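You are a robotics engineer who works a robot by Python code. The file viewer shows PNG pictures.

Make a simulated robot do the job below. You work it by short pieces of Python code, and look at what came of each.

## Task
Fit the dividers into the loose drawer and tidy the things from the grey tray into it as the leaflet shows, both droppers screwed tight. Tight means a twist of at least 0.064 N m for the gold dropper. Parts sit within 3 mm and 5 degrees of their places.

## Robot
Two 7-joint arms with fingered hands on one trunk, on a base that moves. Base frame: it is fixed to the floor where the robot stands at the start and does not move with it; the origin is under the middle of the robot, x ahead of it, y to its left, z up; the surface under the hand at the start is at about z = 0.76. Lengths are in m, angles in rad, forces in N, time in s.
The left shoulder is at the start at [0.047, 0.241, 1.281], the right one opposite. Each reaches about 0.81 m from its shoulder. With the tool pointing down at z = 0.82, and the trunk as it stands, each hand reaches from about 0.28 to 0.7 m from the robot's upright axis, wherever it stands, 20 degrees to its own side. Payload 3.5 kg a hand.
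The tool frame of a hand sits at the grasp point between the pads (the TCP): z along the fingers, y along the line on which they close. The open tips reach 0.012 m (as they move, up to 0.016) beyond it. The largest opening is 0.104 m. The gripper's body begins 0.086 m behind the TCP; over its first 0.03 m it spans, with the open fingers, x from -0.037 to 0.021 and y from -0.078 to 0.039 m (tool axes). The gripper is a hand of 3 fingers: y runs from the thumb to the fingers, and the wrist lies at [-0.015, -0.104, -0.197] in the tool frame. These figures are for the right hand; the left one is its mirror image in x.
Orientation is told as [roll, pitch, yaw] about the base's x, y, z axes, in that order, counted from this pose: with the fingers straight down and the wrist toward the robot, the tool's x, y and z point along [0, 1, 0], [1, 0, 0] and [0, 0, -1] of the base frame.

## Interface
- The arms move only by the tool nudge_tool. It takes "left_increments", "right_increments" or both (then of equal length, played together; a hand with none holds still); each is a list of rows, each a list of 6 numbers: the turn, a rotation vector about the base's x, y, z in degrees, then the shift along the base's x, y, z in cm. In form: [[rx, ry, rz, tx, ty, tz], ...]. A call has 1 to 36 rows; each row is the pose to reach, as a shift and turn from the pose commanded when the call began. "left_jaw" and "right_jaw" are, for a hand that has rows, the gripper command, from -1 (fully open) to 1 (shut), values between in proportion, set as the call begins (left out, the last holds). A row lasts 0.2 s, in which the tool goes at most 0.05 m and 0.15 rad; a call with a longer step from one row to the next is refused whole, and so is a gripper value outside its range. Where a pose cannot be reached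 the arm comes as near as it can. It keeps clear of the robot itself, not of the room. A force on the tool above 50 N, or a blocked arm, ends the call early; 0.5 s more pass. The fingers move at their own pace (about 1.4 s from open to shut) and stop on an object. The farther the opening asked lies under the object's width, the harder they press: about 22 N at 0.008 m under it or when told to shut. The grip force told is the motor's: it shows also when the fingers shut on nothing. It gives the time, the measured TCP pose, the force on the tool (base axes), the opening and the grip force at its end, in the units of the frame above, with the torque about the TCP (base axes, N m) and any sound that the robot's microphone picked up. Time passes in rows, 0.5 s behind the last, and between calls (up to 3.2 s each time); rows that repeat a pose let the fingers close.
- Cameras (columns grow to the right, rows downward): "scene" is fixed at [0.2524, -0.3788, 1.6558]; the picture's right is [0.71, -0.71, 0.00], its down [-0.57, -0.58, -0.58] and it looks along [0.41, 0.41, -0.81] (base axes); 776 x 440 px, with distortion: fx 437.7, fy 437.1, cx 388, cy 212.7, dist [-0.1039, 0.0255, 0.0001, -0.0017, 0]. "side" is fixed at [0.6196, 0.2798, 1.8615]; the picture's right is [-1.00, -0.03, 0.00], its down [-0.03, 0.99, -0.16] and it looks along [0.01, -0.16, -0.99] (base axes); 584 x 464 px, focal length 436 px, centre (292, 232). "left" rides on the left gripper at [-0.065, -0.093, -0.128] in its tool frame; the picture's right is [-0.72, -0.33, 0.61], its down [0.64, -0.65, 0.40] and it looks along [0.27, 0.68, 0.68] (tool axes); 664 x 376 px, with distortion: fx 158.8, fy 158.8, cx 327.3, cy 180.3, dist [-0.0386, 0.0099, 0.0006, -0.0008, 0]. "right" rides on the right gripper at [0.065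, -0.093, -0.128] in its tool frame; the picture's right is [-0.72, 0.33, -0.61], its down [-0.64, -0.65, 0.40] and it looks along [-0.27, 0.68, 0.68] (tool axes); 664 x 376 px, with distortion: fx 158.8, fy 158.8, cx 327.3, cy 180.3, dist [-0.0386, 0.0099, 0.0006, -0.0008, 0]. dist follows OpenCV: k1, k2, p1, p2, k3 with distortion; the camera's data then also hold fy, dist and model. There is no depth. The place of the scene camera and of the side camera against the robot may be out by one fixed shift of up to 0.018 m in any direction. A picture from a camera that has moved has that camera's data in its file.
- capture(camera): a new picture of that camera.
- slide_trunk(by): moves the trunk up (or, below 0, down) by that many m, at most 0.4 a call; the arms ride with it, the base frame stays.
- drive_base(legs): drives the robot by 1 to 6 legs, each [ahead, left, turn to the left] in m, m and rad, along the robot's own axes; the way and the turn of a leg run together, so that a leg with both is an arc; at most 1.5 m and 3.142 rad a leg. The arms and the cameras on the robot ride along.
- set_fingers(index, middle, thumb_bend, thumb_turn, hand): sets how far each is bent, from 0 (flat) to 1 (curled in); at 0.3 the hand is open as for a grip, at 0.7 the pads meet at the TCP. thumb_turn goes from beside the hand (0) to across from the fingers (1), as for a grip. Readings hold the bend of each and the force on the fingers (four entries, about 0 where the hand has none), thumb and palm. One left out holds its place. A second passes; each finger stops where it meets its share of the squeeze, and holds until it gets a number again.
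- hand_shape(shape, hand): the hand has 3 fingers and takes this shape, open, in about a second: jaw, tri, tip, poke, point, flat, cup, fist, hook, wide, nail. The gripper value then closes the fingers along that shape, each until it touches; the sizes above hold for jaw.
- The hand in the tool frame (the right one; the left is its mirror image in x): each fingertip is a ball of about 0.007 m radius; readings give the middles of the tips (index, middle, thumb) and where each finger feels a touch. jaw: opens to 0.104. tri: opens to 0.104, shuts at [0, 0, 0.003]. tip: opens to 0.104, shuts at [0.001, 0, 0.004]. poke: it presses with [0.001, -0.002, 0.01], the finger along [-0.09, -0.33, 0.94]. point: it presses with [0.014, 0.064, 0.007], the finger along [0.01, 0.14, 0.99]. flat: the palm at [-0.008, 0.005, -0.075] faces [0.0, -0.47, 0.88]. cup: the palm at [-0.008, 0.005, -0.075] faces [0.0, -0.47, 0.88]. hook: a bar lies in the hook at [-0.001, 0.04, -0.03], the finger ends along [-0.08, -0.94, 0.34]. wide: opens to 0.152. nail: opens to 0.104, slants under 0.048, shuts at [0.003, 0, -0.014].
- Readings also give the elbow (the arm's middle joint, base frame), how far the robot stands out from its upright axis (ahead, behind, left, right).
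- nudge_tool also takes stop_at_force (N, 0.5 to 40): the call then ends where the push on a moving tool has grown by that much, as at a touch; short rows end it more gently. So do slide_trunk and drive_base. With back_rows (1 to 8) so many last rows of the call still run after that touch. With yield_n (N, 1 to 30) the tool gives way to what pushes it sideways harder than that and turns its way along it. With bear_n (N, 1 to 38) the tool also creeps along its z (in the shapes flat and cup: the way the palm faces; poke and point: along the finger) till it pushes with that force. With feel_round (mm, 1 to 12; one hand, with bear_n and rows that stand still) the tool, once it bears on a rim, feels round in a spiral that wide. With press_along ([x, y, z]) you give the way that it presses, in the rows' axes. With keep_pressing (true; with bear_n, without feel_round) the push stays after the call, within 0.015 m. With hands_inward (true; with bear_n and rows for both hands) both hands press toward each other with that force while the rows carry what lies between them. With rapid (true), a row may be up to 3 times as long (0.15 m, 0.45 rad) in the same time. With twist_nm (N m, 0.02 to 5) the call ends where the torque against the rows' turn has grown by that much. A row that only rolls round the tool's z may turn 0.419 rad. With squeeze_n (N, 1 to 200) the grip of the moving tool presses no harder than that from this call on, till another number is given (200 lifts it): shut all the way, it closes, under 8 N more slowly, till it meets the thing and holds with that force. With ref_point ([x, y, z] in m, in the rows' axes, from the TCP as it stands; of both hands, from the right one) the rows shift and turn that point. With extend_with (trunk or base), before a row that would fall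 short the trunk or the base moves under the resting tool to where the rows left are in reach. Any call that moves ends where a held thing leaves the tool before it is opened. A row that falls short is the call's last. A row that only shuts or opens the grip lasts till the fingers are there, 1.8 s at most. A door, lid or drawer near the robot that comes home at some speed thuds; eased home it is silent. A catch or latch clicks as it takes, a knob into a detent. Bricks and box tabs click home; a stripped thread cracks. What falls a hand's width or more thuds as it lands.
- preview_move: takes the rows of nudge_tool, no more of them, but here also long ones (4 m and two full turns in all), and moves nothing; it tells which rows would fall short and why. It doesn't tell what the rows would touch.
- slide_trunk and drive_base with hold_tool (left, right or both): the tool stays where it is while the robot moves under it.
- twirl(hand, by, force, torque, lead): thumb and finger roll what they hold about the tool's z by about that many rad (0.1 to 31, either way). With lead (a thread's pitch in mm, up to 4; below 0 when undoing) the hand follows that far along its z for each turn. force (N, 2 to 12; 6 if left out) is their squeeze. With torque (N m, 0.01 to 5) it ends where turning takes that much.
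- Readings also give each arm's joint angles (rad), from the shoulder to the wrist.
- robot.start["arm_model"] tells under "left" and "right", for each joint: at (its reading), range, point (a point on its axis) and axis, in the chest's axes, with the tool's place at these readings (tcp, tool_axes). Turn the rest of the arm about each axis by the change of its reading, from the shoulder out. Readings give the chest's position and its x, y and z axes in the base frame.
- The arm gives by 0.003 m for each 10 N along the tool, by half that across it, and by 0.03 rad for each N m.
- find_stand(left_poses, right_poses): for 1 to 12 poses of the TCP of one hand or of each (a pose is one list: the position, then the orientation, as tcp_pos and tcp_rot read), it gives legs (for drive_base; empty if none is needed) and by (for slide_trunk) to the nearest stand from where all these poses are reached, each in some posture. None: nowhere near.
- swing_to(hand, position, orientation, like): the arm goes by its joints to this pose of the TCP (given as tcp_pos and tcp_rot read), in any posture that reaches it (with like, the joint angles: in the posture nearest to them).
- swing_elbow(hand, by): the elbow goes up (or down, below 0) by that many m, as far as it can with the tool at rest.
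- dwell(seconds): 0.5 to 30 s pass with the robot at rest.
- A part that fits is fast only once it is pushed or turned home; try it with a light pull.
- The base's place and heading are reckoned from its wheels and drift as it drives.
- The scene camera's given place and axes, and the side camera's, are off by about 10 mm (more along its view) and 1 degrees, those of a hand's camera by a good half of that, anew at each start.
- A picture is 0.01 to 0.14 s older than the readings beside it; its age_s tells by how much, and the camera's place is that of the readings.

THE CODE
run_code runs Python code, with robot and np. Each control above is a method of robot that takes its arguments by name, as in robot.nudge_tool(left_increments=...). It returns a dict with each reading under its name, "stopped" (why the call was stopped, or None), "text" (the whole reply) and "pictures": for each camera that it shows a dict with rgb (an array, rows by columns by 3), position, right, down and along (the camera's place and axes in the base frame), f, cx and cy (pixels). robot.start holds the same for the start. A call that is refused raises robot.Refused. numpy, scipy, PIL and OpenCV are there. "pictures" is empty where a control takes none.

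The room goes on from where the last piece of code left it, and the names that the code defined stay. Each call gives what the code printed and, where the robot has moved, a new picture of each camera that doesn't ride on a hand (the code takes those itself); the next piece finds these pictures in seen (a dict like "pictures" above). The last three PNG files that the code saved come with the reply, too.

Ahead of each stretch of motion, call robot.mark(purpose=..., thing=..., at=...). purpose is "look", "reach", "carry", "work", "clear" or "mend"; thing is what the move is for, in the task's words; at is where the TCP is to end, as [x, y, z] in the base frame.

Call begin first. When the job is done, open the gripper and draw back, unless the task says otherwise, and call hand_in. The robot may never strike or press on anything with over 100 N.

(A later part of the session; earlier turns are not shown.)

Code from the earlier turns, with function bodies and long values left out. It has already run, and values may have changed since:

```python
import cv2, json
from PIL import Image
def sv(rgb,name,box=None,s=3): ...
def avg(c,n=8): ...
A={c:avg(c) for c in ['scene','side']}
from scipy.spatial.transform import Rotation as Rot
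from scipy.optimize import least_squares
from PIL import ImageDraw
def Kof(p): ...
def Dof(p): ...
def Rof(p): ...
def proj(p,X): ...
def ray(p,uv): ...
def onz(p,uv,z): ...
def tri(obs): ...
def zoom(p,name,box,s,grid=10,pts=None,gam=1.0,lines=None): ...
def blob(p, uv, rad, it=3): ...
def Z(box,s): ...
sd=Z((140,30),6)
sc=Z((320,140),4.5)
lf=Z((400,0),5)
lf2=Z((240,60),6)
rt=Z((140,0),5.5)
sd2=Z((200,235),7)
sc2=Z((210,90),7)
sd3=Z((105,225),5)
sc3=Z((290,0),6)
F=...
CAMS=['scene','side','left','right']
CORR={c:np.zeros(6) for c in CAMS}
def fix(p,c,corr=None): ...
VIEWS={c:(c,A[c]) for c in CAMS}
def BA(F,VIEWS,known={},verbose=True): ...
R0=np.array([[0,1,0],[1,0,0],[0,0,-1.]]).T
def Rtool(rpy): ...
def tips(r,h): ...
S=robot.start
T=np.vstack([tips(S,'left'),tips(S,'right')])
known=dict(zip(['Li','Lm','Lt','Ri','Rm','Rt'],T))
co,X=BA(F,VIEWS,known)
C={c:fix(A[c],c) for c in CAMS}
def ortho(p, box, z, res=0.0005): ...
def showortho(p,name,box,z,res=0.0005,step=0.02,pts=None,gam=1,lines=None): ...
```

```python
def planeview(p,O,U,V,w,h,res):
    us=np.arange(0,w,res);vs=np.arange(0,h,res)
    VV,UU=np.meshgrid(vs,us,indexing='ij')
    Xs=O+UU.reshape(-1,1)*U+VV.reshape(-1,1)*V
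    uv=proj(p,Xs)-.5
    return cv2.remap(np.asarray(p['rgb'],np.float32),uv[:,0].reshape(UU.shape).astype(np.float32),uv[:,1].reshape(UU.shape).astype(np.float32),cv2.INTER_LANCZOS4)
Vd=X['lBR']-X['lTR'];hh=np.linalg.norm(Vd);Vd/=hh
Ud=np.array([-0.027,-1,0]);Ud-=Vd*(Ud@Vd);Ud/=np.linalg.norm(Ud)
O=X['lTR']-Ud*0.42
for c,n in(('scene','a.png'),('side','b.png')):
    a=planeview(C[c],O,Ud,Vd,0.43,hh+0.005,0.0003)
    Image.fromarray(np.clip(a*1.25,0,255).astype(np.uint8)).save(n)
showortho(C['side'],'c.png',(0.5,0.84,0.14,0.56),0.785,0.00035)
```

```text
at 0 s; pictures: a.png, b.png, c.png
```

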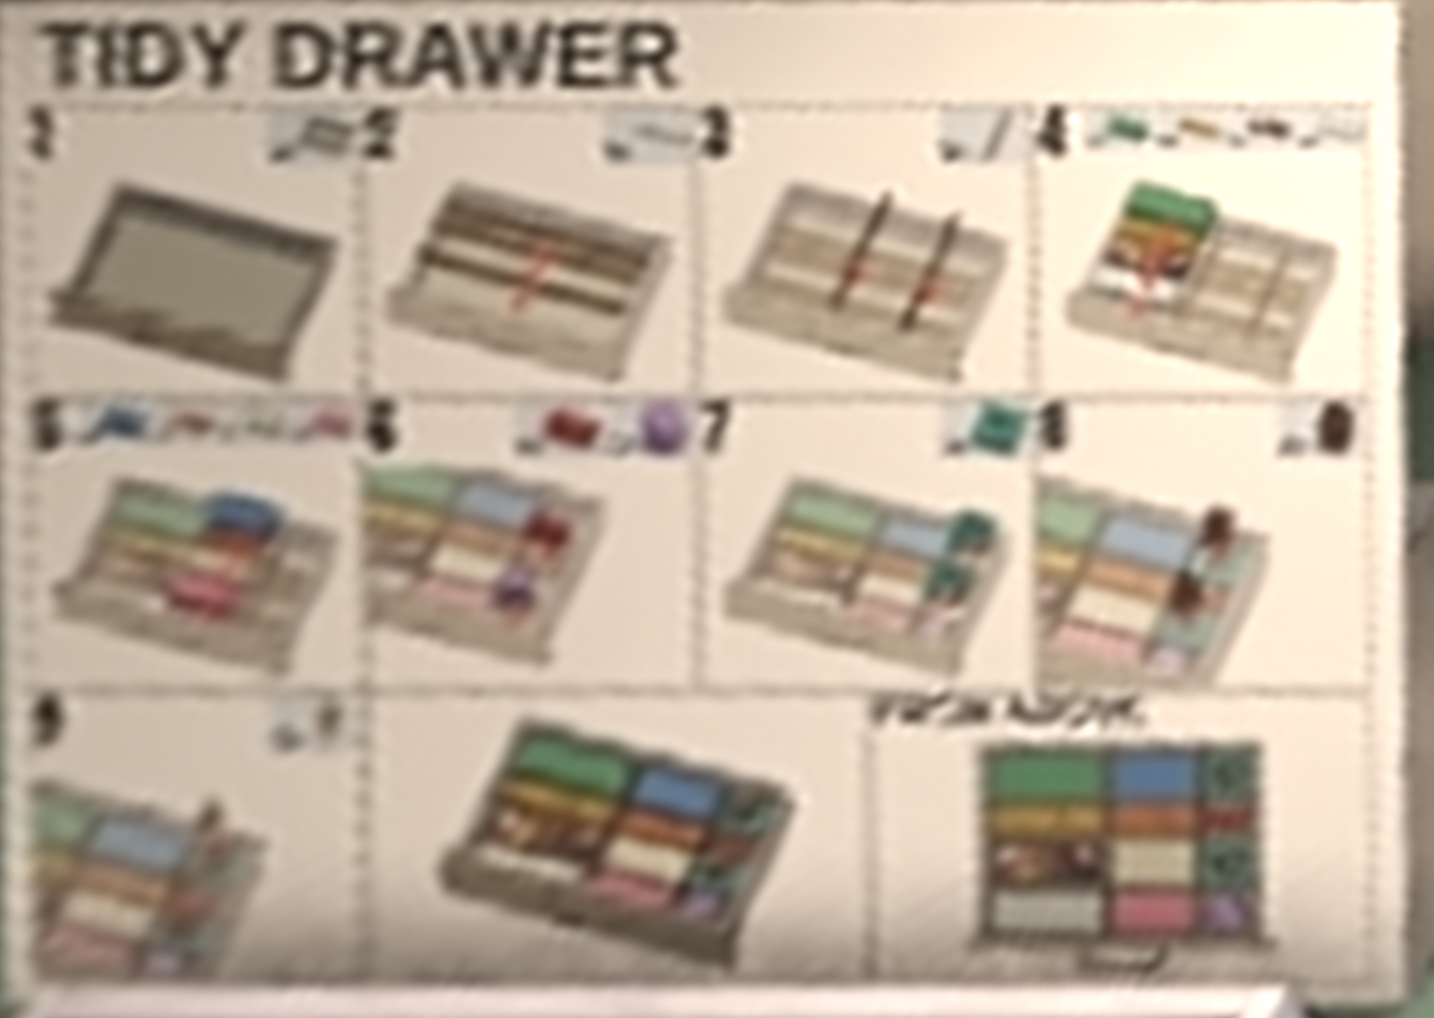

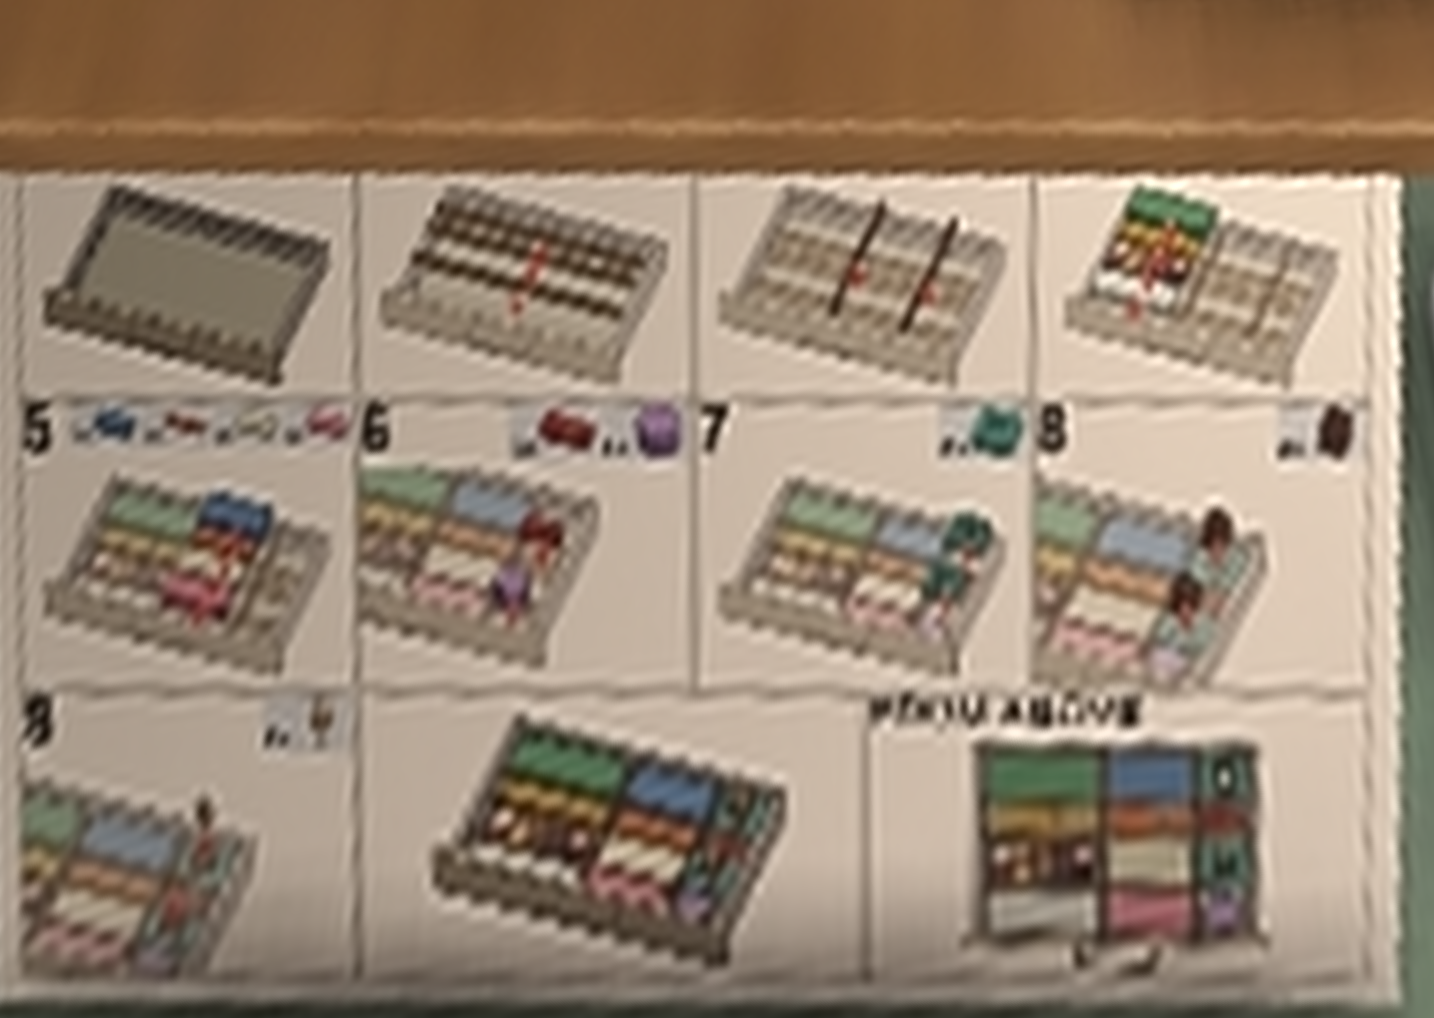

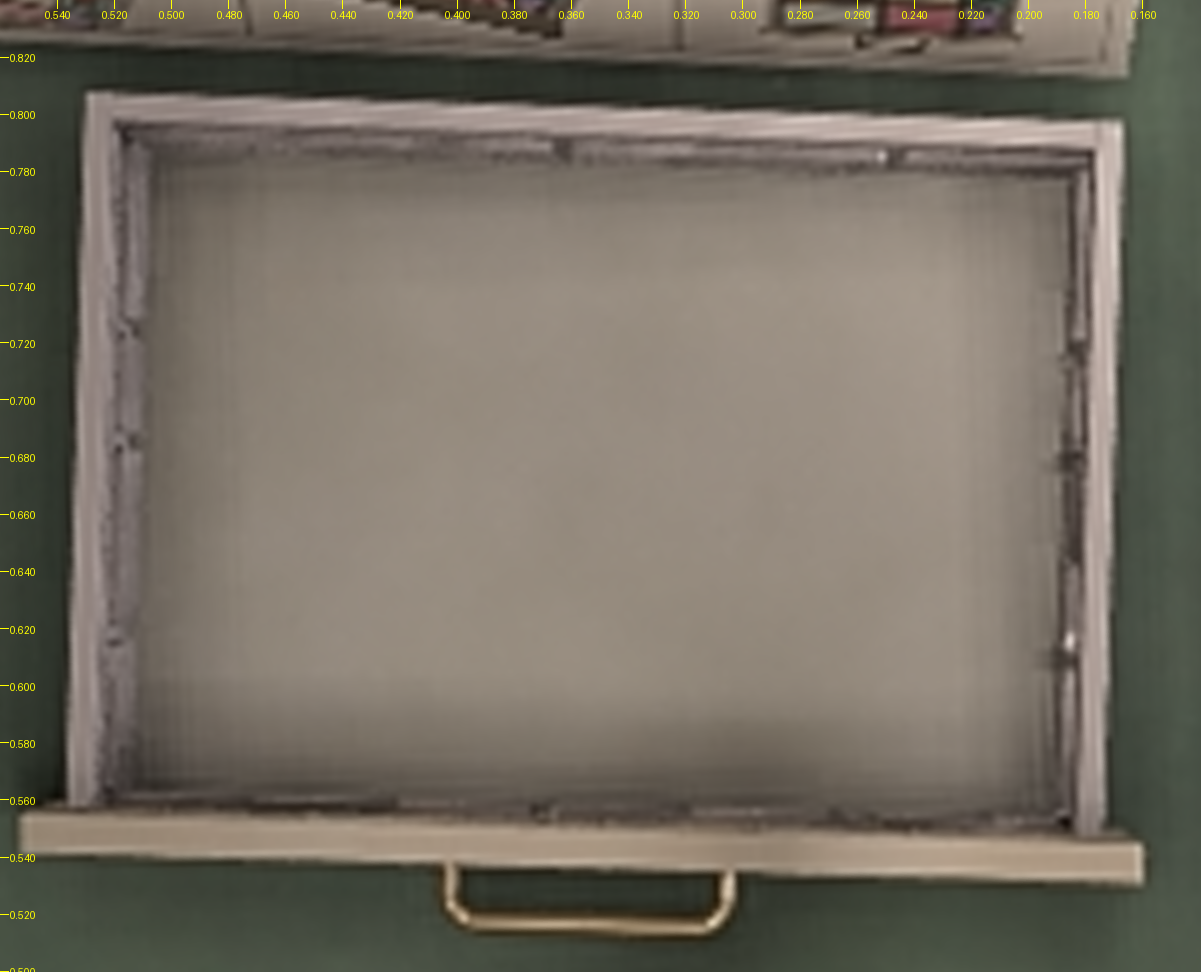

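```python
def fs(L=None,Rr=None):
    kw={}
    if L is not None: kw['left_poses']=L
    if Rr is not None: kw['right_poses']=Rr
    r=robot.find_stand(**kw); return r['text'] if isinstance(r,dict) else r
print(fs(Rr=[[0.955,-0.28,0.81,0,0,0],[0.955,-0.335,0.81,0,0,0]]))
print(fs(L=[[0.955,-0.07,0.785,0,0,0],[0.72,0.35,0.785,0,0,0]]))
print(fs(Rr=[[0.955,-0.07,0.785,0,0,0],[0.72,0.35,0.785,0,0,0]]))
print(fs(Rr=[[0.955,-0.07,0.785,0,0,0],[0.72,0.35,0.785,0,0,0],[0.955,-0.335,0.81,0,0,0],[0.76,0.44,0.81,0,0,0]]))
print(fs(Rr=[[0.75,-0.335,0.785,0,0,1.57],[0.61,0.35,0.785,0,0,0]]))
print(fs(Rr=[[0.83,-0.02,0.785,0,0,0],[0.67,0.365,0.785,0,0,1.57]]))
zoom(A['right'],'a.png',(0,40,400,376),3.2,grid=20,gam=0.7)
zoom(A['left'],'b.png',(260,60,664,376),3.2,grid=20,gam=0.7)
zoom(A['scene'],'c.png',(400,0,776,200),3.5,grid=20)
```

```text
legs: [[0.225, -0.075, 0.0], [0.0, 0.0, 0.262]]
by: -0.2
legs: [[0.225, -0.075, 0.0], [0.0, 0.0, -0.262]]
by: -0.3
legs: [[0.225, 0.15, 0.0], [0.0, 0.0, 0.262]]
by: -0.2
legs: [[0.225, 0.075, 0.0], [0.0, 0.0, 0.524]]
by: -0.3
legs: [[0.225, 0.0, 0.0], [0.0, 0.0, 0.524]]
by: -0.3
legs: [[0.225, 0.225, 0.0]]
by: -0.2
at 0 s; pictures: scene, side, a.png, b.png, c.png
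```

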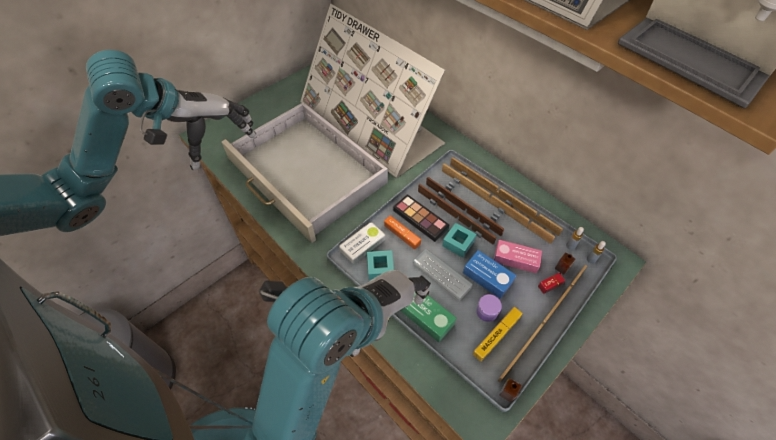

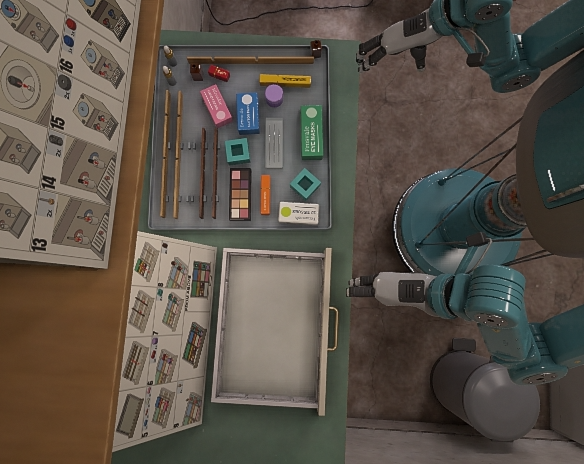

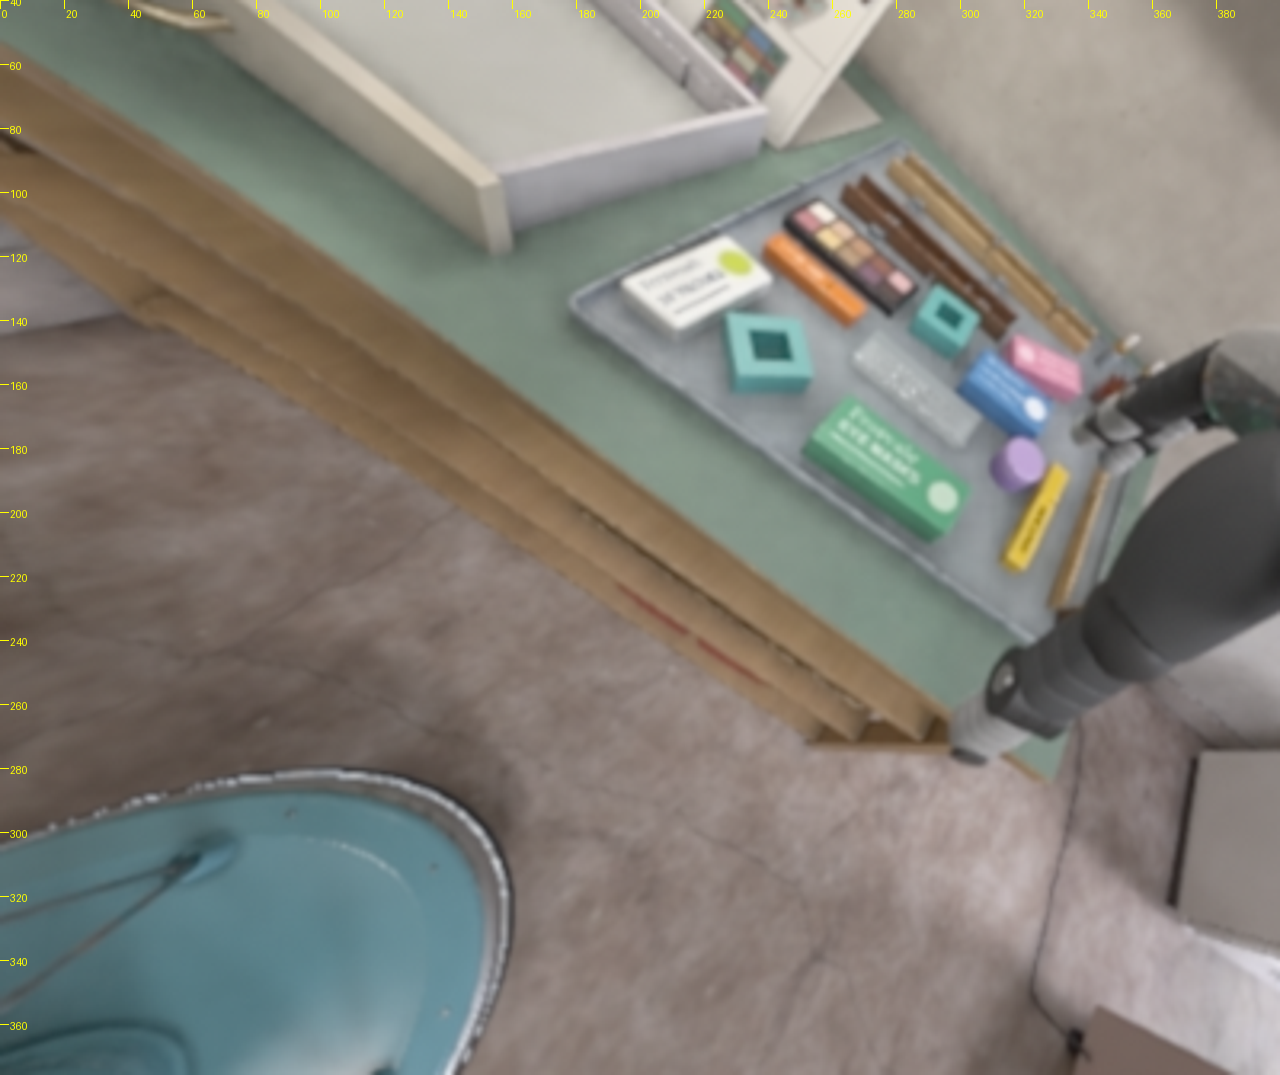

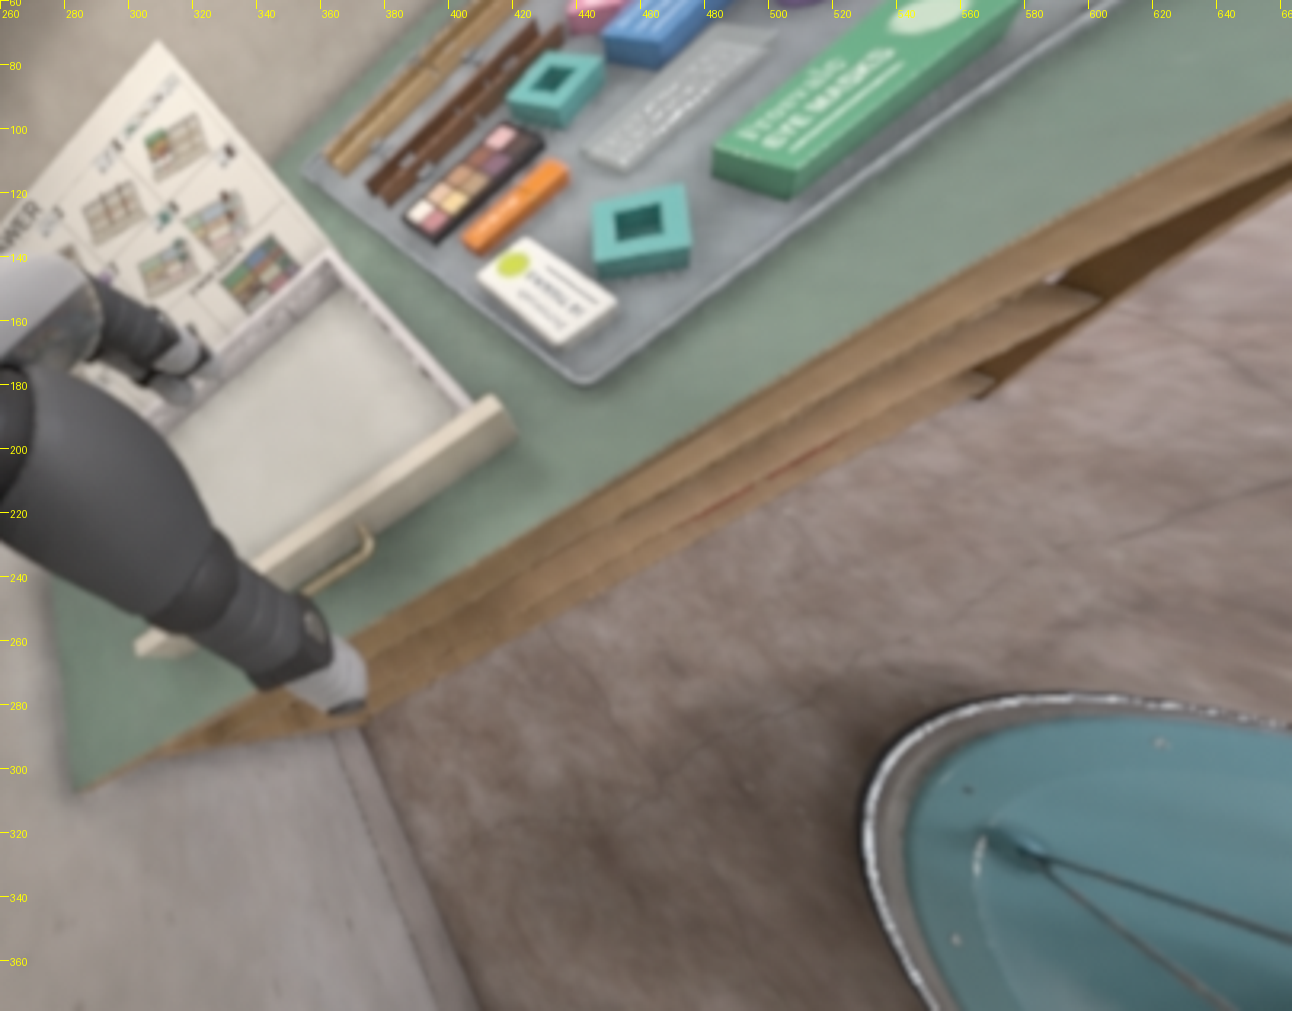

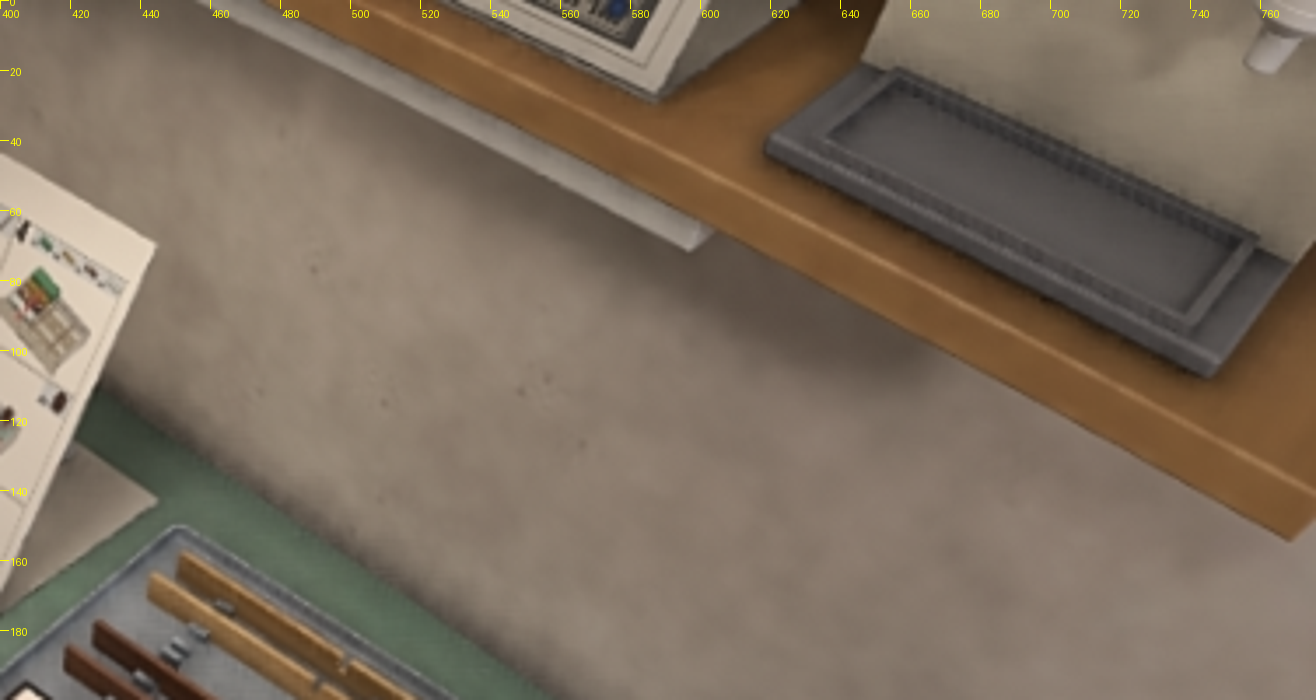

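```python
print('cab',tri([(C['right'],np.array([252,272.])),(C['left'],np.array([565,184.5]))]))
print('shelf',tri([(C['right'],np.array([551.5,109.])),(C['scene'],np.array([768.7,154]))]))
print('lamp',tri([(C['right'],np.array([477,21.])),(C['scene'],np.array([598,71.]))]))
print('edge',onz(C['side'],[(359.5,41),(346.5,418)],0.76))
print('bin',onz(C['side'],[(432,390),(490,360),(540,410),(490,450),(463,340)],0.3))
print('base',onz(C['side'],[(393,222),(455,168),(410,272)],0.2))
AM=robot.start['arm_model']
def fk(h,q,full=False):
    m=AM[h];Rm=np.eye(3);t=np.zeros(3);pts=[];axs=[]
    for i in range(7):
        a=np.array(m['axis'][i]);a=a/np.linalg.norm(a);p=np.array(m['point'][i])
        pts.append(Rm@p+t);axs.append(Rm@a)
        Ri=Rot.from_rotvec(a*(q[i]-m['at'][i])).as_matrix()
        t=Rm@(p-Ri@p)+t;Rm=Rm@Ri
    P_=Rm@np.array(m['tcp'])+t;R_=Rm@np.array(m['tool_axes']).T
    return (P_,R_,np.array(pts),np.array(axs)) if full else (P_,R_)
def chest(bx,by,hd,dz):
    Rz=Rot.from_euler('z',hd).as_matrix()
    return Rz@np.array([0.024,0,1.2831+dz])+[bx,by,0],Rz@np.array(S['chest axes']).T
def ik(h,pos,Rt,ch,q0=None,it=80):
    cp,cR=ch;pt=cR.T@(np.array(pos)-cp);Rg=cR.T@Rt
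    lim=np.array(AM[h]['range']);q=np.array(AM[h]['at'] if q0 is None else q0,float)
    for k in range(it):
        P_,R_,pts,axs=fk(h,q,True)
        e=np.r_[pt-P_,0.3*Rot.from_matrix(Rg@R_.T).as_rotvec()]
        if np.linalg.norm(e)<2e-4:break
        J=np.vstack([np.cross(axs,P_-pts).T,0.3*axs.T])
        for _ in range(2):
            dq=J.T@np.linalg.solve(J@J.T+4e-4*np.eye(6),e)
            bl=((q<=lim[:,0]+.031)&(dq<0))|((q>=lim[:,1]-.031)&(dq>0))
            if not bl.any():break
            J[:,bl]=0
        dq*=min(1,0.4/np.abs(dq).max())
        q=np.clip(q+dq,lim[:,0]+.03,lim[:,1]-.03)
    return q,np.linalg.norm(e),(pts@cR.T+cp)
for h in('left','right'):
    P_,R_,pts,axs=fk(h,AM[h]['at'],True);print(pts, np.linalg.norm(pts[3]-pts[1]),np.linalg.norm(pts[5]-pts[3]))
print(robot.preview_move(left_increments=[[0,0,0,20,0,-25]])['text'])
```

```text
cab (array([ 0.4815, -0.394 , -0.0124]), [array([ 0.2, -0.3]), array([0.4, 0.3])])
shelf (array([ 0.811 , -0.4305,  1.296 ]), [array([ 0. , -0.1]), array([0. , 0.1])])
lamp (array([ 0.8446, -0.1982,  1.2681]), [array([-0.2,  1.4]), array([-0.9, -1.2])])
edge [[ 0.4612 -0.4098  0.76  ]
 [ 0.4877  0.5626  0.76  ]]
bin [[ 0.1405  0.5807  0.3   ]
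 [-0.0609  0.476   0.3   ]
 [-0.2234  0.6354  0.3   ]
 [-0.0492  0.7677  0.3   ]
 [ 0.0298  0.4114  0.3   ]]
base [[ 0.2465 -0.0154  0.2   ]
 [ 0.0025 -0.2367  0.2   ]
 [ 0.1837  0.1745  0.2   ]]
[[ 0.02    0.1735  0.    ]
 [ 0.02    0.2405  0.    ]
 [ 0.0619  0.2807 -0.0694]
 [ 0.185   0.3708 -0.2181]
 [ 0.2476  0.3455 -0.1534]
 [ 0.3254  0.2749  0.0041]
 [ 0.3617  0.2749 -0.0372]] 0.30293679208706226 0.27978886682639825
[[ 0.02   -0.1735  0.    ]
 [ 0.02   -0.2405  0.    ]
 [ 0.0578 -0.2329 -0.0819]
 [ 0.1715 -0.2111 -0.2607]
 [ 0.233  -0.2023 -0.1906]
 [ 0.3085 -0.193  -0.0173]
 [ 0.3448 -0.193  -0.0586]] 0.3029539568977438 0.2798931403232312
every row is in reach
left fingertips at the last pose, as now bent (base frame): [[0.714, 0.254, 0.812], [0.715, 0.271, 0.811], [0.597, 0.26, 0.813]]
at 0 s; pictures: scene, side
```

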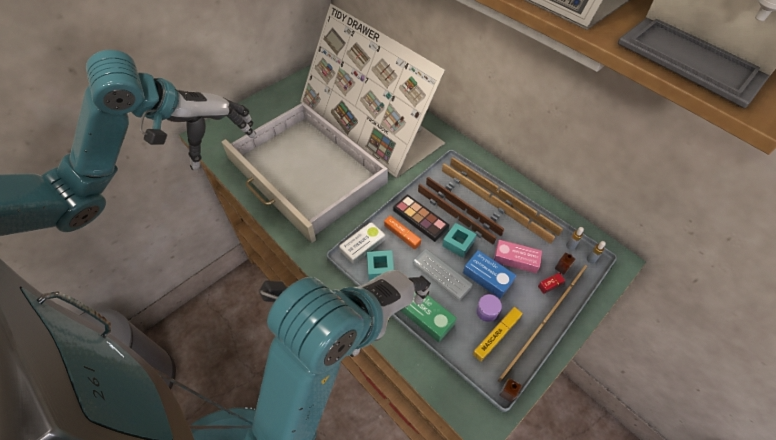

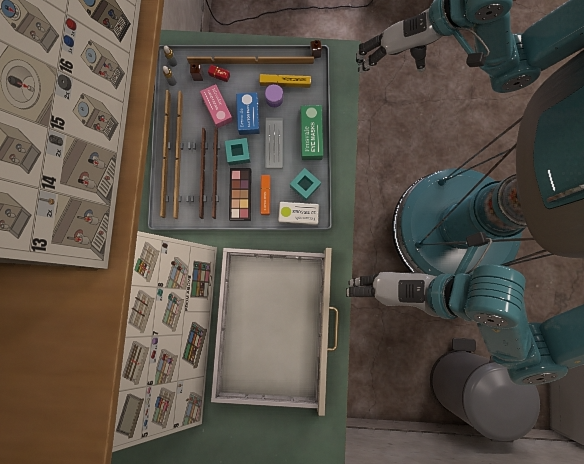

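```python
import time, scipy
print(scipy.__version__)
ZC={}
for h in('left','right'):
    P_,R_,pts,axs=fk(h,np.zeros(7),True);ZC[h]=(P_,R_,pts,axs);print(h,P_,'\n',pts,'\n',axs)
print('wall',onz(C['side'],[(347,418),(560,440)],0.0),onz(C['left'],[(374,288),(407,376)],0.0))
print('table left end',onz(C['left'],[(283,308),(274,240)],0.76))
```

```text
1.16.1
left [-0.0152  0.2254 -0.8002] 
 [[ 0.02    0.1735  0.    ]
 [ 0.02    0.2405  0.    ]
 [ 0.02    0.2405 -0.0905]
 [ 0.0488  0.2405 -0.3016]
 [ 0.02    0.2405 -0.3906]
 [ 0.02    0.2405 -0.5799]
 [ 0.0201  0.2405 -0.6349]] 
 [[ 0.     -1.      0.    ]
 [ 1.      0.      0.    ]
 [-0.0001  0.0001  1.    ]
 [ 0.0001 -1.      0.    ]
 [-0.     -0.      1.    ]
 [ 0.0001 -1.      0.    ]
 [ 0.      0.      1.    ]]
right [-0.0153 -0.2254 -0.8004] 
 [[ 0.02   -0.1735  0.    ]
 [ 0.02   -0.2405  0.    ]
 [ 0.02   -0.2405 -0.0905]
 [ 0.0487 -0.2405 -0.3016]
 [ 0.02   -0.2405 -0.3907]
 [ 0.02   -0.2405 -0.58  ]
 [ 0.02   -0.2406 -0.635 ]] 
 [[ 0.     -1.      0.    ]
 [-1.      0.     -0.0001]
 [ 0.      0.     -1.    ]
 [-0.0001 -1.      0.    ]
 [-0.     -0.0001 -1.    ]
 [-0.0002 -1.      0.    ]
 [ 0.0001 -0.     -1.    ]]
wall [[ 0.3919  0.7559  0.    ]
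 [-0.46    0.8154  0.    ]] [[0.5054 0.7313 0.    ]
 [0.1101 0.774  0.    ]]
table left end [[0.493  0.7254 0.76  ]
 [0.7477 0.7303 0.76  ]]
at 0 s; pictures: none, as the robot has not moved
```

```python
import warnings;warnings.filterwarnings('ignore')
def Rz(a): return Rot.from_euler('z',a).as_matrix()
def iks(h,pos,Rt,ch,n=48,marg=0.04):
    cp,cR=ch;P0,Rt0,pts,axs=ZC[h];lim=np.array(AM[h]['range'])
    Sh,E0,W0=pts[1],pts[3],pts[5]
    wt=Rt0.T@(W0-P0)
    Rg=cR.T@Rt;W=cR.T@(np.array(pos)-cp)+Rg@wt
    d=np.linalg.norm(W-Sh);q4s=np.linspace(0.2,lim[3,1]-marg,200)
    Ws=E0+Rot.from_rotvec(np.outer(q4s,axs[3])).apply(W0-E0);ds=np.linalg.norm(Ws-Sh,axis=1)
    if d>ds.max() or d<ds.min(): return np.zeros((0,7)),np.zeros((0,3)),d
    q4=np.interp(-d,-ds,q4s);R4=Rot.from_rotvec(axs[3]*q4);w=E0+R4.apply(W0-E0)-Sh
    u=(W-Sh)/d;Rb=Rot.align_vectors([u],[w/np.linalg.norm(w)])[0]
    Rs=Rot.from_rotvec(np.outer(np.linspace(0,2*np.pi,n,endpoint=False),u))*Rb
    ax=np.round(axs)
    a=Rs.as_davenport(ax[:3],'intrinsic')
    Rw=(Rs*R4).inv()*Rot.from_matrix(Rg@Rt0.T)
    b=Rw.as_davenport(ax[4:],'intrinsic')
    wrap=lambda x:(x+np.pi)%(2*np.pi)-np.pi
    Q=[];E=[];El=(Rs.apply(E0-Sh)+Sh)@cR.T+cp
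    for s in(0,1):
        bb=b if s==0 else np.c_[wrap(b[:,0]+np.pi),-b[:,1],wrap(b[:,2]+np.pi)]
        q=np.c_[a,np.full(n,q4),bb]
        ok=((q>lim[:,0]+marg)&(q<lim[:,1]-marg)).all(1)
        Q.append(q[ok]);E.append(El[ok])
    return np.vstack(Q),np.vstack(E),d
Q,E,d=iks('right',S['right_tcp_pos'],Rtool([0,0,0]),chest(0.003,0,0,0),marg=-0.01);print(Q[:3],E[:3],fk('right',Q[0])[0])
D=np.radians
POS={'L1':(0.958,-0.075,0.785,0),'L2':(0.926,-0.075,0.785,0),'L3':(0.75,-0.338,0.785,90),'S1':(0.86,-0.025,0.785,0),
'green':(0.586,-0.138,0.785,0),'masc':(0.657,-0.283,0.78,90),'pal':(0.76,0.028,0.775,0),'clear':(0.68,-0.107,0.775,0),
'blueE':(0.752,-0.185,0.785,90),'orange':(0.698,0.027,0.78,0),'tis':(0.613,0.073,0.78,90),'pinkE':(0.835,-0.205,0.785,-62),'lips':(0.835,-0.295,0.78,70),
'purple':(0.685,-0.237,0.785,0),'h1':(0.7745,-0.083,0.785,10),'h2':(0.599,0,0.785,45),'b1':(0.89,-0.293,0.8,0),'b2':(0.575,-0.365,0.8,0),
'd1':(0.955,-0.28,0.81,-20),'d2':(0.957,-0.336,0.81,-20),
'pL1':(0.72,0.35,0.785,0),'pL3':(0.615,0.35,0.785,0),'pS1':(0.67,0.365,0.785,90),'pS2':(0.67,0.25,0.785,90),
'pgreen':(0.755,0.44,0.815,0),'pclear':(0.585,0.44,0.825,0),'pblue':(0.752,0.305,0.8,90),'ppink':(0.58,0.305,0.8,90),'ph1':(0.75,0.213,0.81,0),'pjar':(0.58,0.213,0.81,0)}
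def rate(h,bx,by,hd,dz,pr=False,POS=POS):
    ch=chest(bx,by,D(hd),dz);bad=[]
    for k,(x,y,z,yaw) in POS.items():
        Q,E,d=iks(h,(x,y,z),Rtool([0,0,D(yaw)]),ch)
        if len(Q)==0: bad.append(k)
        if pr: print(k,round(d,3),len(Q),(E[:,2].min().round(2),E[:,2].max().round(2)) if len(Q) else '')
    return bad
for hd in(0,20,30,40,50):
  for by in(0.05,0.1,0.15,0.2,0.25):
    for dz in(-0.1,-0.2):
        print(hd,by,dz,rate('right',0.21,by,hd,dz))
```

```text
[[ 0.4069 -0.3422 -0.009   2.2857  2.79    1.9355  2.9107]
 [ 2.3041  0.5867 -2.5069  2.2857 -2.283   0.9123 -1.1954]
 [ 2.2132  0.6751 -2.3905  2.2857 -2.2726  1.0056 -1.2927]] [[ 0.1667 -0.139   1.0225]
 [ 0.2672 -0.3933  1.4228]
 [ 0.267  -0.4137  1.3971]] [ 0.4277 -0.1758 -0.208 ]
0 0.05 -0.1 ['L1', 'L2', 'L3', 'lips', 'd1', 'd2', 'pL1', 'pL3', 'pS1', 'pS2', 'pgreen', 'pclear', 'pblue', 'ppink', 'ph1']
0 0.05 -0.2 ['L1', 'L2', 'lips', 'd1', 'd2', 'pL1', 'pL3', 'pS1', 'pgreen', 'pclear', 'pblue', 'ph1']
0 0.1 -0.1 ['L1', 'L2', 'L3', 'lips', 'b1', 'd1', 'd2', 'pL1', 'pL3', 'pS1', 'pgreen', 'pclear', 'pblue']
0 0.1 -0.2 ['L1', 'L3', 'lips', 'd1', 'd2', 'pL1', 'pL3', 'pS1', 'pgreen', 'pclear', 'pblue']
0 0.15 -0.1 ['L1', 'L2', 'L3', 'blueE', 'lips', 'b1', 'd1', 'd2', 'pL1', 'pL3', 'pS1', 'pgreen', 'pclear', 'pblue']
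0 0.15 -0.2 ['L1', 'L3', 'lips', 'd1', 'd2', 'pL1', 'pL3', 'pgreen', 'pclear', 'pblue']
0 0.2 -0.1 ['L1', 'L2', 'L3', 'blueE', 'lips', 'b1', 'd1', 'd2', 'pL1', 'pgreen', 'pclear', 'pblue']
0 0.2 -0.2 ['L1', 'L3', 'lips', 'b1', 'd1', 'd2', 'pgreen', 'pclear']
0 0.25 -0.1 ['L1', 'L2', 'L3', 'masc', 'blueE', 'lips', 'b1', 'd1', 'd2', 'pgreen', 'pclear']
0 0.25 -0.2 ['L1', 'L2', 'L3', 'masc', 'blueE', 'lips', 'b1', 'd1', 'd2', 'pgreen', 'pclear']
20 0.05 -0.1 ['pL1', 'pL3', 'pS1', 'pgreen', 'pclear', 'pblue']
20 0.05 -0.2 ['green', 'h2', 'pL1', 'pL3', 'pgreen', 'pclear']
20 0.1 -0.1 ['lips', 'd2', 'pgreen', 'pclear']
20 0.1 -0.2 ['green', 'h2', 'pgreen', 'pclear']
20 0.15 -0.1 ['L3', 'lips', 'd2', 'pgreen', 'pclear']
20 0.15 -0.2 ['L3', 'green', 'lips', 'h2', 'd2', 'pgreen']
20 0.2 -0.1 ['L3', 'lips', 'd1', 'd2']
20 0.2 -0.2 ['L3', 'green', 'lips', 'h2', 'd2']
20 0.25 -0.1 ['L3', 'lips', 'b1', 'd1', 'd2']
20 0.25 -0.2 ['L3', 'lips', 'd1', 'd2', 'pjar']
30 0.05 -0.1 ['green', 'pgreen', 'pclear']
30 0.05 -0.2 ['green', 'clear', 'h2', 'pgreen', 'pclear']
30 0.1 -0.1 ['green', 'pgreen']
30 0.1 -0.2 ['green', 'clear', 'h2', 'pgreen']
30 0.15 -0.1 ['L3', 'lips', 'd2']
30 0.15 -0.2 ['green', 'lips', 'h2']
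30 0.2 -0.1 ['L3', 'lips', 'd2']
30 0.2 -0.2 ['L3', 'green', 'lips', 'h2', 'd2', 'pjar']
30 0.25 -0.1 ['L3', 'lips', 'b1', 'd1', 'd2', 'pjar']
30 0.25 -0.2 ['L3', 'lips', 'h2', 'd1', 'd2', 'pjar']
40 0.05 -0.1 ['green', 'h2', 'pgreen']
40 0.05 -0.2 ['green', 'clear', 'h2', 'pgreen']
40 0.1 -0.1 ['green', 'h2']
40 0.1 -0.2 ['green', 'clear', 'orange', 'h2']
40 0.15 -0.1 ['L3', 'lips']
40 0.15 -0.2 ['green', 'clear', 'orange', 'h2', 'pjar']
40 0.2 -0.1 ['L3', 'lips', 'd2', 'pjar']
40 0.2 -0.2 ['L3', 'green', 'orange', 'lips', 'h2', 'd2', 'pjar']
40 0.25 -0.1 ['L3', 'masc', 'lips', 'b1', 'd1', 'd2', 'pjar']
40 0.25 -0.2 ['L3', 'orange', 'lips', 'd2', 'ppink', 'pjar']
50 0.05 -0.1 ['green', 'h2']
50 0.05 -0.2 ['green', 'clear', 'orange', 'tis', 'h2']
50 0.1 -0.1 ['h2']
50 0.1 -0.2 ['green', 'clear', 'orange', 'tis', 'h2', 'pjar']
50 0.15 -0.1 ['L3', 'lips']
50 0.15 -0.2 ['L3', 'green', 'clear', 'orange', 'tis', 'lips', 'h2', 'pjar']
50 0.2 -0.1 ['L3', 'lips', 'd2', 'pjar']
50 0.2 -0.2 ['L3', 'orange', 'lips', 'h2', 'd2', 'ppink', 'pjar']
50 0.25 -0.1 ['L3', 'masc', 'lips', 'b1', 'd1', 'd2', 'pjar']
50 0.25 -0.2 ['L3', 'masc', 'orange', 'lips', 'd1', 'd2', 'pL3', 'ppink', 'ph1', 'pjar']
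at 0 s; pictures: none, as the robot has not moved
```

```python
def detail(h,bx,by,hd,dz,POS=POS):
    ch=chest(bx,by,D(hd),dz)
    for k,(x,y,z,yaw) in POS.items():
        Q,E,d=iks(h,(x,y,z),Rtool([0,0,D(yaw)]),ch,n=72)
        m=Q[:,5]<0
        Q,E=Q[m],E[m]
        if len(Q)==0: print(k,round(d,3),'none');continue
        Ec=(E-ch[0])@ch[1];sg=-1 if h=='right' else 1
        m=Ec[:,1]*sg>0.17;Q,E=Q[m],E[m]
        if len(Q)==0: print(k,round(d,3),'none outside');continue
        i=E[:,2].argmin();j=E[:,2].argmax()
        print(k,round(d,3),len(Q),'low',E[i].round(2),Q[i].round(1),'high',E[j].round(2),Q[j].round(1))
detail('right',0.21,0.12,42,-0.08)
```

```text
L1 0.504 56 low [ 0.58 -0.06  0.95] [ 0.4  0.4  0.8  1.2  0.1 -1.1 -0.1] high [0.7  0.03 1.18] [ 1.7  0.5  2.5  1.2 -0.9 -0.5 -1.8]
L2 0.476 55 low [ 0.55 -0.05  0.94] [ 0.3  0.3  0.8  1.4  0.1 -1.2 -0.1] high [0.7  0.04 1.2 ] [ 1.7  0.5  2.5  1.4 -0.7 -0.6 -2. ]
L3 0.591 none
S1 0.415 53 low [ 0.49 -0.03  0.91] [ 0.2  0.1  0.8  1.8  0.  -1.3 -0. ] high [0.68 0.1  1.21] [ 1.7  0.2  2.5  1.8 -0.4 -0.7 -2.1]
green 0.264 15 low [0.48 0.13 0.95] [ 0.7 -0.3  2.3  2.4  0.3 -1.8 -1.5] high [ 0.62 -0.24  1.21] [ 2.7  1.4  1.9  2.4 -0.6 -1.3  2.7]
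masc 0.501 13 low [ 0.44 -0.24  0.98] [-0.4  0.5  1.3  1.3  1.2 -1.9 -2. ] high [ 0.44 -0.32  1.11] [-1.1  0.8  0.8  1.3  2.1 -1.3 -2. ]
pal 0.343 33 low [ 0.39 -0.04  0.9 ] [-0.1 -0.1  0.5  2.1 -0.1 -1.3  0.2] high [0.61 0.19 1.18] [ 1.7 -0.1  2.5  2.1 -0.1 -0.9 -2.1]
clear 0.301 34 low [ 0.33 -0.01  0.91] [-0.1 -0.3  1.1  2.3  0.3 -1.3 -0.4] high [ 0.65 -0.21  1.23] [ 2.4  1.3  2.5  2.3 -0.3 -1.1  2.7]
blueE 0.498 29 low [ 0.52 -0.17  0.96] [-0.   0.5  1.2  1.3  0.9 -2.  -1.8] high [ 0.65 -0.21  1.22] [ 2.3  1.3  2.5  1.3 -2.5 -1.  -2.7]
orange 0.297 27 low [ 0.33 -0.05  0.91] [-0.2 -0.2  0.5  2.3 -0.1 -1.3  0.2] high [ 0.66 -0.18  1.17] [ 1.5  1.3 -2.4  2.3  0.1 -1.3  2.3]
tis 0.317 27 low [ 0.36 -0.02  0.9 ] [-0.1 -0.2  0.7  2.2  0.7 -1.9 -1.4] high [ 0.62 -0.24  1.17] [ 0.8  1.5 -1.7  2.2  0.7 -0.2  0.3]
pinkE 0.439 54 low [ 0.51 -0.05  0.92] [ 0.2  0.2  1.   1.6 -0.5 -1.4  0.8] high [0.7  0.02 1.22] [ 1.8  0.5  2.5  1.6  0.4 -0.1 -2.2]
lips 0.595 none
purple 0.359 49 low [ 0.41 -0.05  0.9 ] [ 0.  -0.   1.6  2.   0.5 -1.5 -0.8] high [ 0.66 -0.18  1.24] [ 2.3  1.2  2.2  2.  -0.8 -1.  -2.9]
h1 0.359 50 low [ 0.42 -0.03  0.9 ] [ 0.1 -0.   1.   2.   0.3 -1.4 -0.5] high [ 0.63 -0.22  1.24] [ 2.8  1.3  2.4  2.  -0.1 -0.6  2.4]
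h2 0.262 21 low [ 0.26 -0.08  0.94] [-0.5 -0.3  0.8  2.4  0.7 -1.4 -0.8] high [ 0.43 -0.31  1.1 ] [-1.1  0.8  0.3  2.4  0.2 -0.7  0.7]
b1 0.515 59 low [ 0.56 -0.14  0.97] [ 0.2  0.6  1.3  1.2  0.4 -1.2 -0.6] high [ 0.65 -0.21  1.22] [ 2.3  1.3  2.5  1.2 -1.6 -0.4 -2.1]
b2 0.411 28 low [ 0.42 -0.12  0.91] [-0.   0.2  2.1  1.8  0.7 -1.8 -1.2] high [ 0.61 -0.25  1.21] [ 2.5  1.5  1.6  1.8 -1.1 -1.3 -2.7]
d1 0.54 57 low [ 0.6  -0.13  1.  ] [ 0.4  0.7  1.1  1.   0.1 -1.1 -0.1] high [ 0.63 -0.23  1.18] [ 1.7  1.5 -2.5  1.   1.5 -0.3  0.9]
d2 0.567 57 low [ 0.62 -0.17  1.04] [ 0.4  0.9  1.1  0.7  0.2 -0.9 -0.3] high [ 0.64 -0.21  1.16] [ 1.2  1.4 -2.3  0.7  2.7 -0.3 -0.1]
pL1 0.475 30 low [0.47 0.1  0.94] [ 0.5 -0.1 -0.3  1.4 -0.6 -1.5  1. ] high [0.64 0.16 1.2 ] [ 1.7  0.1 -2.5  1.4  1.1 -1.   2.4]
pL3 0.438 28 low [0.43 0.07 0.92] [ 0.3 -0.1 -0.5  1.6 -0.6 -1.7  1.1] high [0.61 0.19 1.2 ] [ 1.7 -0.  -2.5  1.6  1.1 -1.2  2.6]
pS1 0.46 31 low [0.5  0.06 0.93] [ 0.4  0.  -0.1  1.5  0.5 -1.4 -0.7] high [0.69 0.07 1.19] [ 1.7  0.4 -2.5  1.5  0.7 -0.1  1.1]
pS2 0.397 30 low [ 0.46 -0.    0.91] [ 0.2  0.   0.2  1.8  0.6 -1.6 -0.9] high [ 0.71 -0.04  1.19] [ 1.7  0.8 -2.4  1.8  0.5 -0.2  1. ]
pgreen 0.551 27 low [0.53 0.17 1.01] [ 0.9 -0.2 -0.4  0.9 -0.4 -1.4  1.2] high [0.6  0.2  1.17] [ 1.6 -0.1 -2.5  0.9  1.5 -1.   1.9]
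pclear 0.494 20 low [0.51 0.15 0.98] [ 0.7 -0.1 -0.9  1.3 -0.2 -1.9  1.5] high [0.58 0.22 1.19] [ 1.7 -0.2 -2.3  1.3  1.2 -1.3  2.4]
pblue 0.476 35 low [0.54 0.05 0.94] [ 0.5  0.1  0.1  1.4  0.6 -1.5 -0.9] high [0.58 0.22 1.21] [ 1.7 -0.3  2.5  1.4 -1.1 -1.  -2.3]
ppink 0.362 30 low [ 0.43 -0.    0.9 ] [ 0.1 -0.  -0.1  2.   0.4 -1.5 -0.6] high [0.7  0.05 1.21] [ 1.8  0.5 -2.5  2.   0.1 -0.5  1.7]
ph1 0.385 30 low [0.45 0.02 0.91] [ 0.2 -0.  -0.   1.9 -0.4 -1.5  0.6] high [0.7  0.02 1.21] [ 1.8  0.6 -2.5  1.9  0.7 -1.2  2.4]
pjar 0.308 19 low [ 0.4  -0.05  0.9 ] [-0.1  0.1 -0.5  2.2 -0.6 -1.8  1.1] high [0.67 0.11 1.19] [ 1.7  0.3 -2.4  2.2  0.8 -1.5  2.9]
at 0 s; pictures: none, as the robot has not moved
```

```python
import pickle
pickle.dump(A,open('A0.pkl','wb'))
def emu(stand,names,up=0.1,POS=POS):
    bx,by,hd,dz=stand;rows=[];lab=[]
    p0=np.array(S['right_tcp_pos'])
    for n in names:
        x,y,z,yaw=POS[n]
        for zz,l in((z+up,'^'),(z,''),(z+up,'^')):
            p=Rz(-D(hd))@(np.array([x,y,zz])-[bx,by,dz])+[0.0034,-0.001,0]
            rows.append([0,0,yaw-hd]+list((p-p0)*100));lab.append(n+l)
    t=robot.preview_move(right_increments=rows)['text']
    t='\n'.join(l for l in t.split('\n') if 'fingertips' not in l)
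    print(names,stand,t)
st=(0.208,0.09,45,-0.1)
for seq in (['L1','pL1','L2'],['pL1','L3','pL3'],['S1','pS1','S1','pS2'],['green','pgreen'],['masc','pgreen'],['pal','pclear'],['clear','pclear'],['blueE','pblue'],['orange','ph1'],['tis','ph1'],['pinkE','ppink'],['lips','ph1'],['purple','pjar'],['h1','ph1'],['h2','ph1'],['b1','ph1'],['b2','ph1'],['d2','ph1']):
    emu(st,seq)
```

```text
['L1', 'pL1', 'L2'] (0.208, 0.09, 45, -0.1) every row is in reach
['pL1', 'L3', 'pL3'] (0.208, 0.09, 45, -0.1) right hand would fall short: row 7, 8, 9 (row 7: joint 4 at its end (1 is at the shoulder); short by 0.348 m and 0.785 rad; another posture of the arm reaches the last pose; with extend_with the robot looks for a place from which the rows are in reach)
['S1', 'pS1', 'S1', 'pS2'] (0.208, 0.09, 45, -0.1) every row is in reach
['green', 'pgreen'] (0.208, 0.09, 45, -0.1) right hand would fall short: row 1, 2, 3, 4 (row 1: the arm would meet the robot's body; short by 0.402 m and 0.75 rad; another posture of the arm reaches the last pose; with extend_with the robot looks for a place from which the rows are in reach)
['masc', 'pgreen'] (0.208, 0.09, 45, -0.1) right hand would fall short: row 1, 2, 3, 4 (row 1: the arm would meet the robot's body; short by 0.543 m and 0.75 rad; another posture of the arm reaches the last pose; with extend_with the robot looks for a place from which the rows are in reach)
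['pal', 'pclear'] (0.208, 0.09, 45, -0.1) right hand would fall short: row 4, 6 (row 4: the arm would meet the robot's body; short by 0.166 m and 0.0 rad; another posture of the arm reaches the last pose; with extend_with the robot looks for a place from which the rows are in reach)
['clear', 'pclear'] (0.208, 0.09, 45, -0.1) right hand would fall short: row 1, 2, 3, 4, 5, 6 (row 1: the arm would meet the robot's body; short by 0.354 m and 0.716 rad; another posture of the arm reaches the last pose; with extend_with the robot looks for a place from which the rows are in reach)
['blueE', 'pblue'] (0.208, 0.09, 45, -0.1) right hand would fall short: row 1, 2, 3, 4 (row 1: the arm would meet the robot's body; short by 0.452 m and 0.733 rad; another posture of the arm reaches the last pose; with extend_with the robot looks for a place from which the rows are in reach)
['orange', 'ph1'] (0.208, 0.09, 45, -0.1) right hand would fall short: row 1, 3 (row 1: joint 4, 6 at its end (1 is at the shoulder); short by 0.131 m and 0.384 rad; another posture of the arm reaches the last pose; with extend_with the robot looks for a place from which the rows are in reach)
['tis', 'ph1'] (0.208, 0.09, 45, -0.1) right hand would fall short: row 1 (row 1: the arm would meet the robot's body; short by 0.184 m and 0.698 rad; another posture of the arm reaches the last pose; with extend_with the robot looks for a place from which the rows are in reach)
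['pinkE', 'ppink'] (0.208, 0.09, 45, -0.1) right hand would fall short: row 4 (row 4: joint 4 at its end (1 is at the shoulder); short by 0.316 m and 1.466 rad; another posture of the arm reaches the last pose; with extend_with the robot looks for a place from which the rows are in reach)
['lips', 'ph1'] (0.208, 0.09, 45, -0.1) right hand would fall short: row 1, 2, 3, 4 (row 1: the arm would meet the robot's body; short by 0.576 m and 0.419 rad; another posture of the arm reaches the last pose; with extend_with the robot looks for a place from which the rows are in reach)
['purple', 'pjar'] (0.208, 0.09, 45, -0.1) right hand would fall short: row 1, 2, 3, 4, 5, 6 (row 1: the arm would meet the robot's body; short by 0.495 m and 0.75 rad; another posture of the arm reaches the last pose; with extend_with the robot looks for a place from which the rows are in reach)
['h1', 'ph1'] (0.208, 0.09, 45, -0.1) every row is in reach
['h2', 'ph1'] (0.208, 0.09, 45, -0.1) right hand would fall short: row 1, 2, 3, 4 (row 1: the arm would meet the robot's body; short by 0.261 m and 0.0 rad; another posture of the arm reaches the last pose; with extend_with the robot looks for a place from which the rows are in reach)
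['b1', 'ph1'] (0.208, 0.09, 45, -0.1) right hand would fall short: row 1, 2 (row 1: the arm would meet the robot's body; short by 0.581 m and 0.75 rad; another posture of the arm reaches the last pose; with extend_with the robot looks for a place from which the rows are in reach)
['b2', 'ph1'] (0.208, 0.09, 45, -0.1) right hand would fall short: row 1, 2, 3, 4 (row 1: the arm would meet the robot's body; short by 0.629 m and 0.768 rad; another posture of the arm reaches the last pose; with extend_with the robot looks for a place from which the rows are in reach)
['d2', 'ph1'] (0.208, 0.09, 45, -0.1) right hand would fall short: row 1 (row 1: the arm would meet the robot's body; short by 0.642 m and 1.047 rad; another posture of the arm reaches the last pose; with extend_with the robot looks for a place from which the rows are in reach)
at 0 s; pictures: scene, side
```

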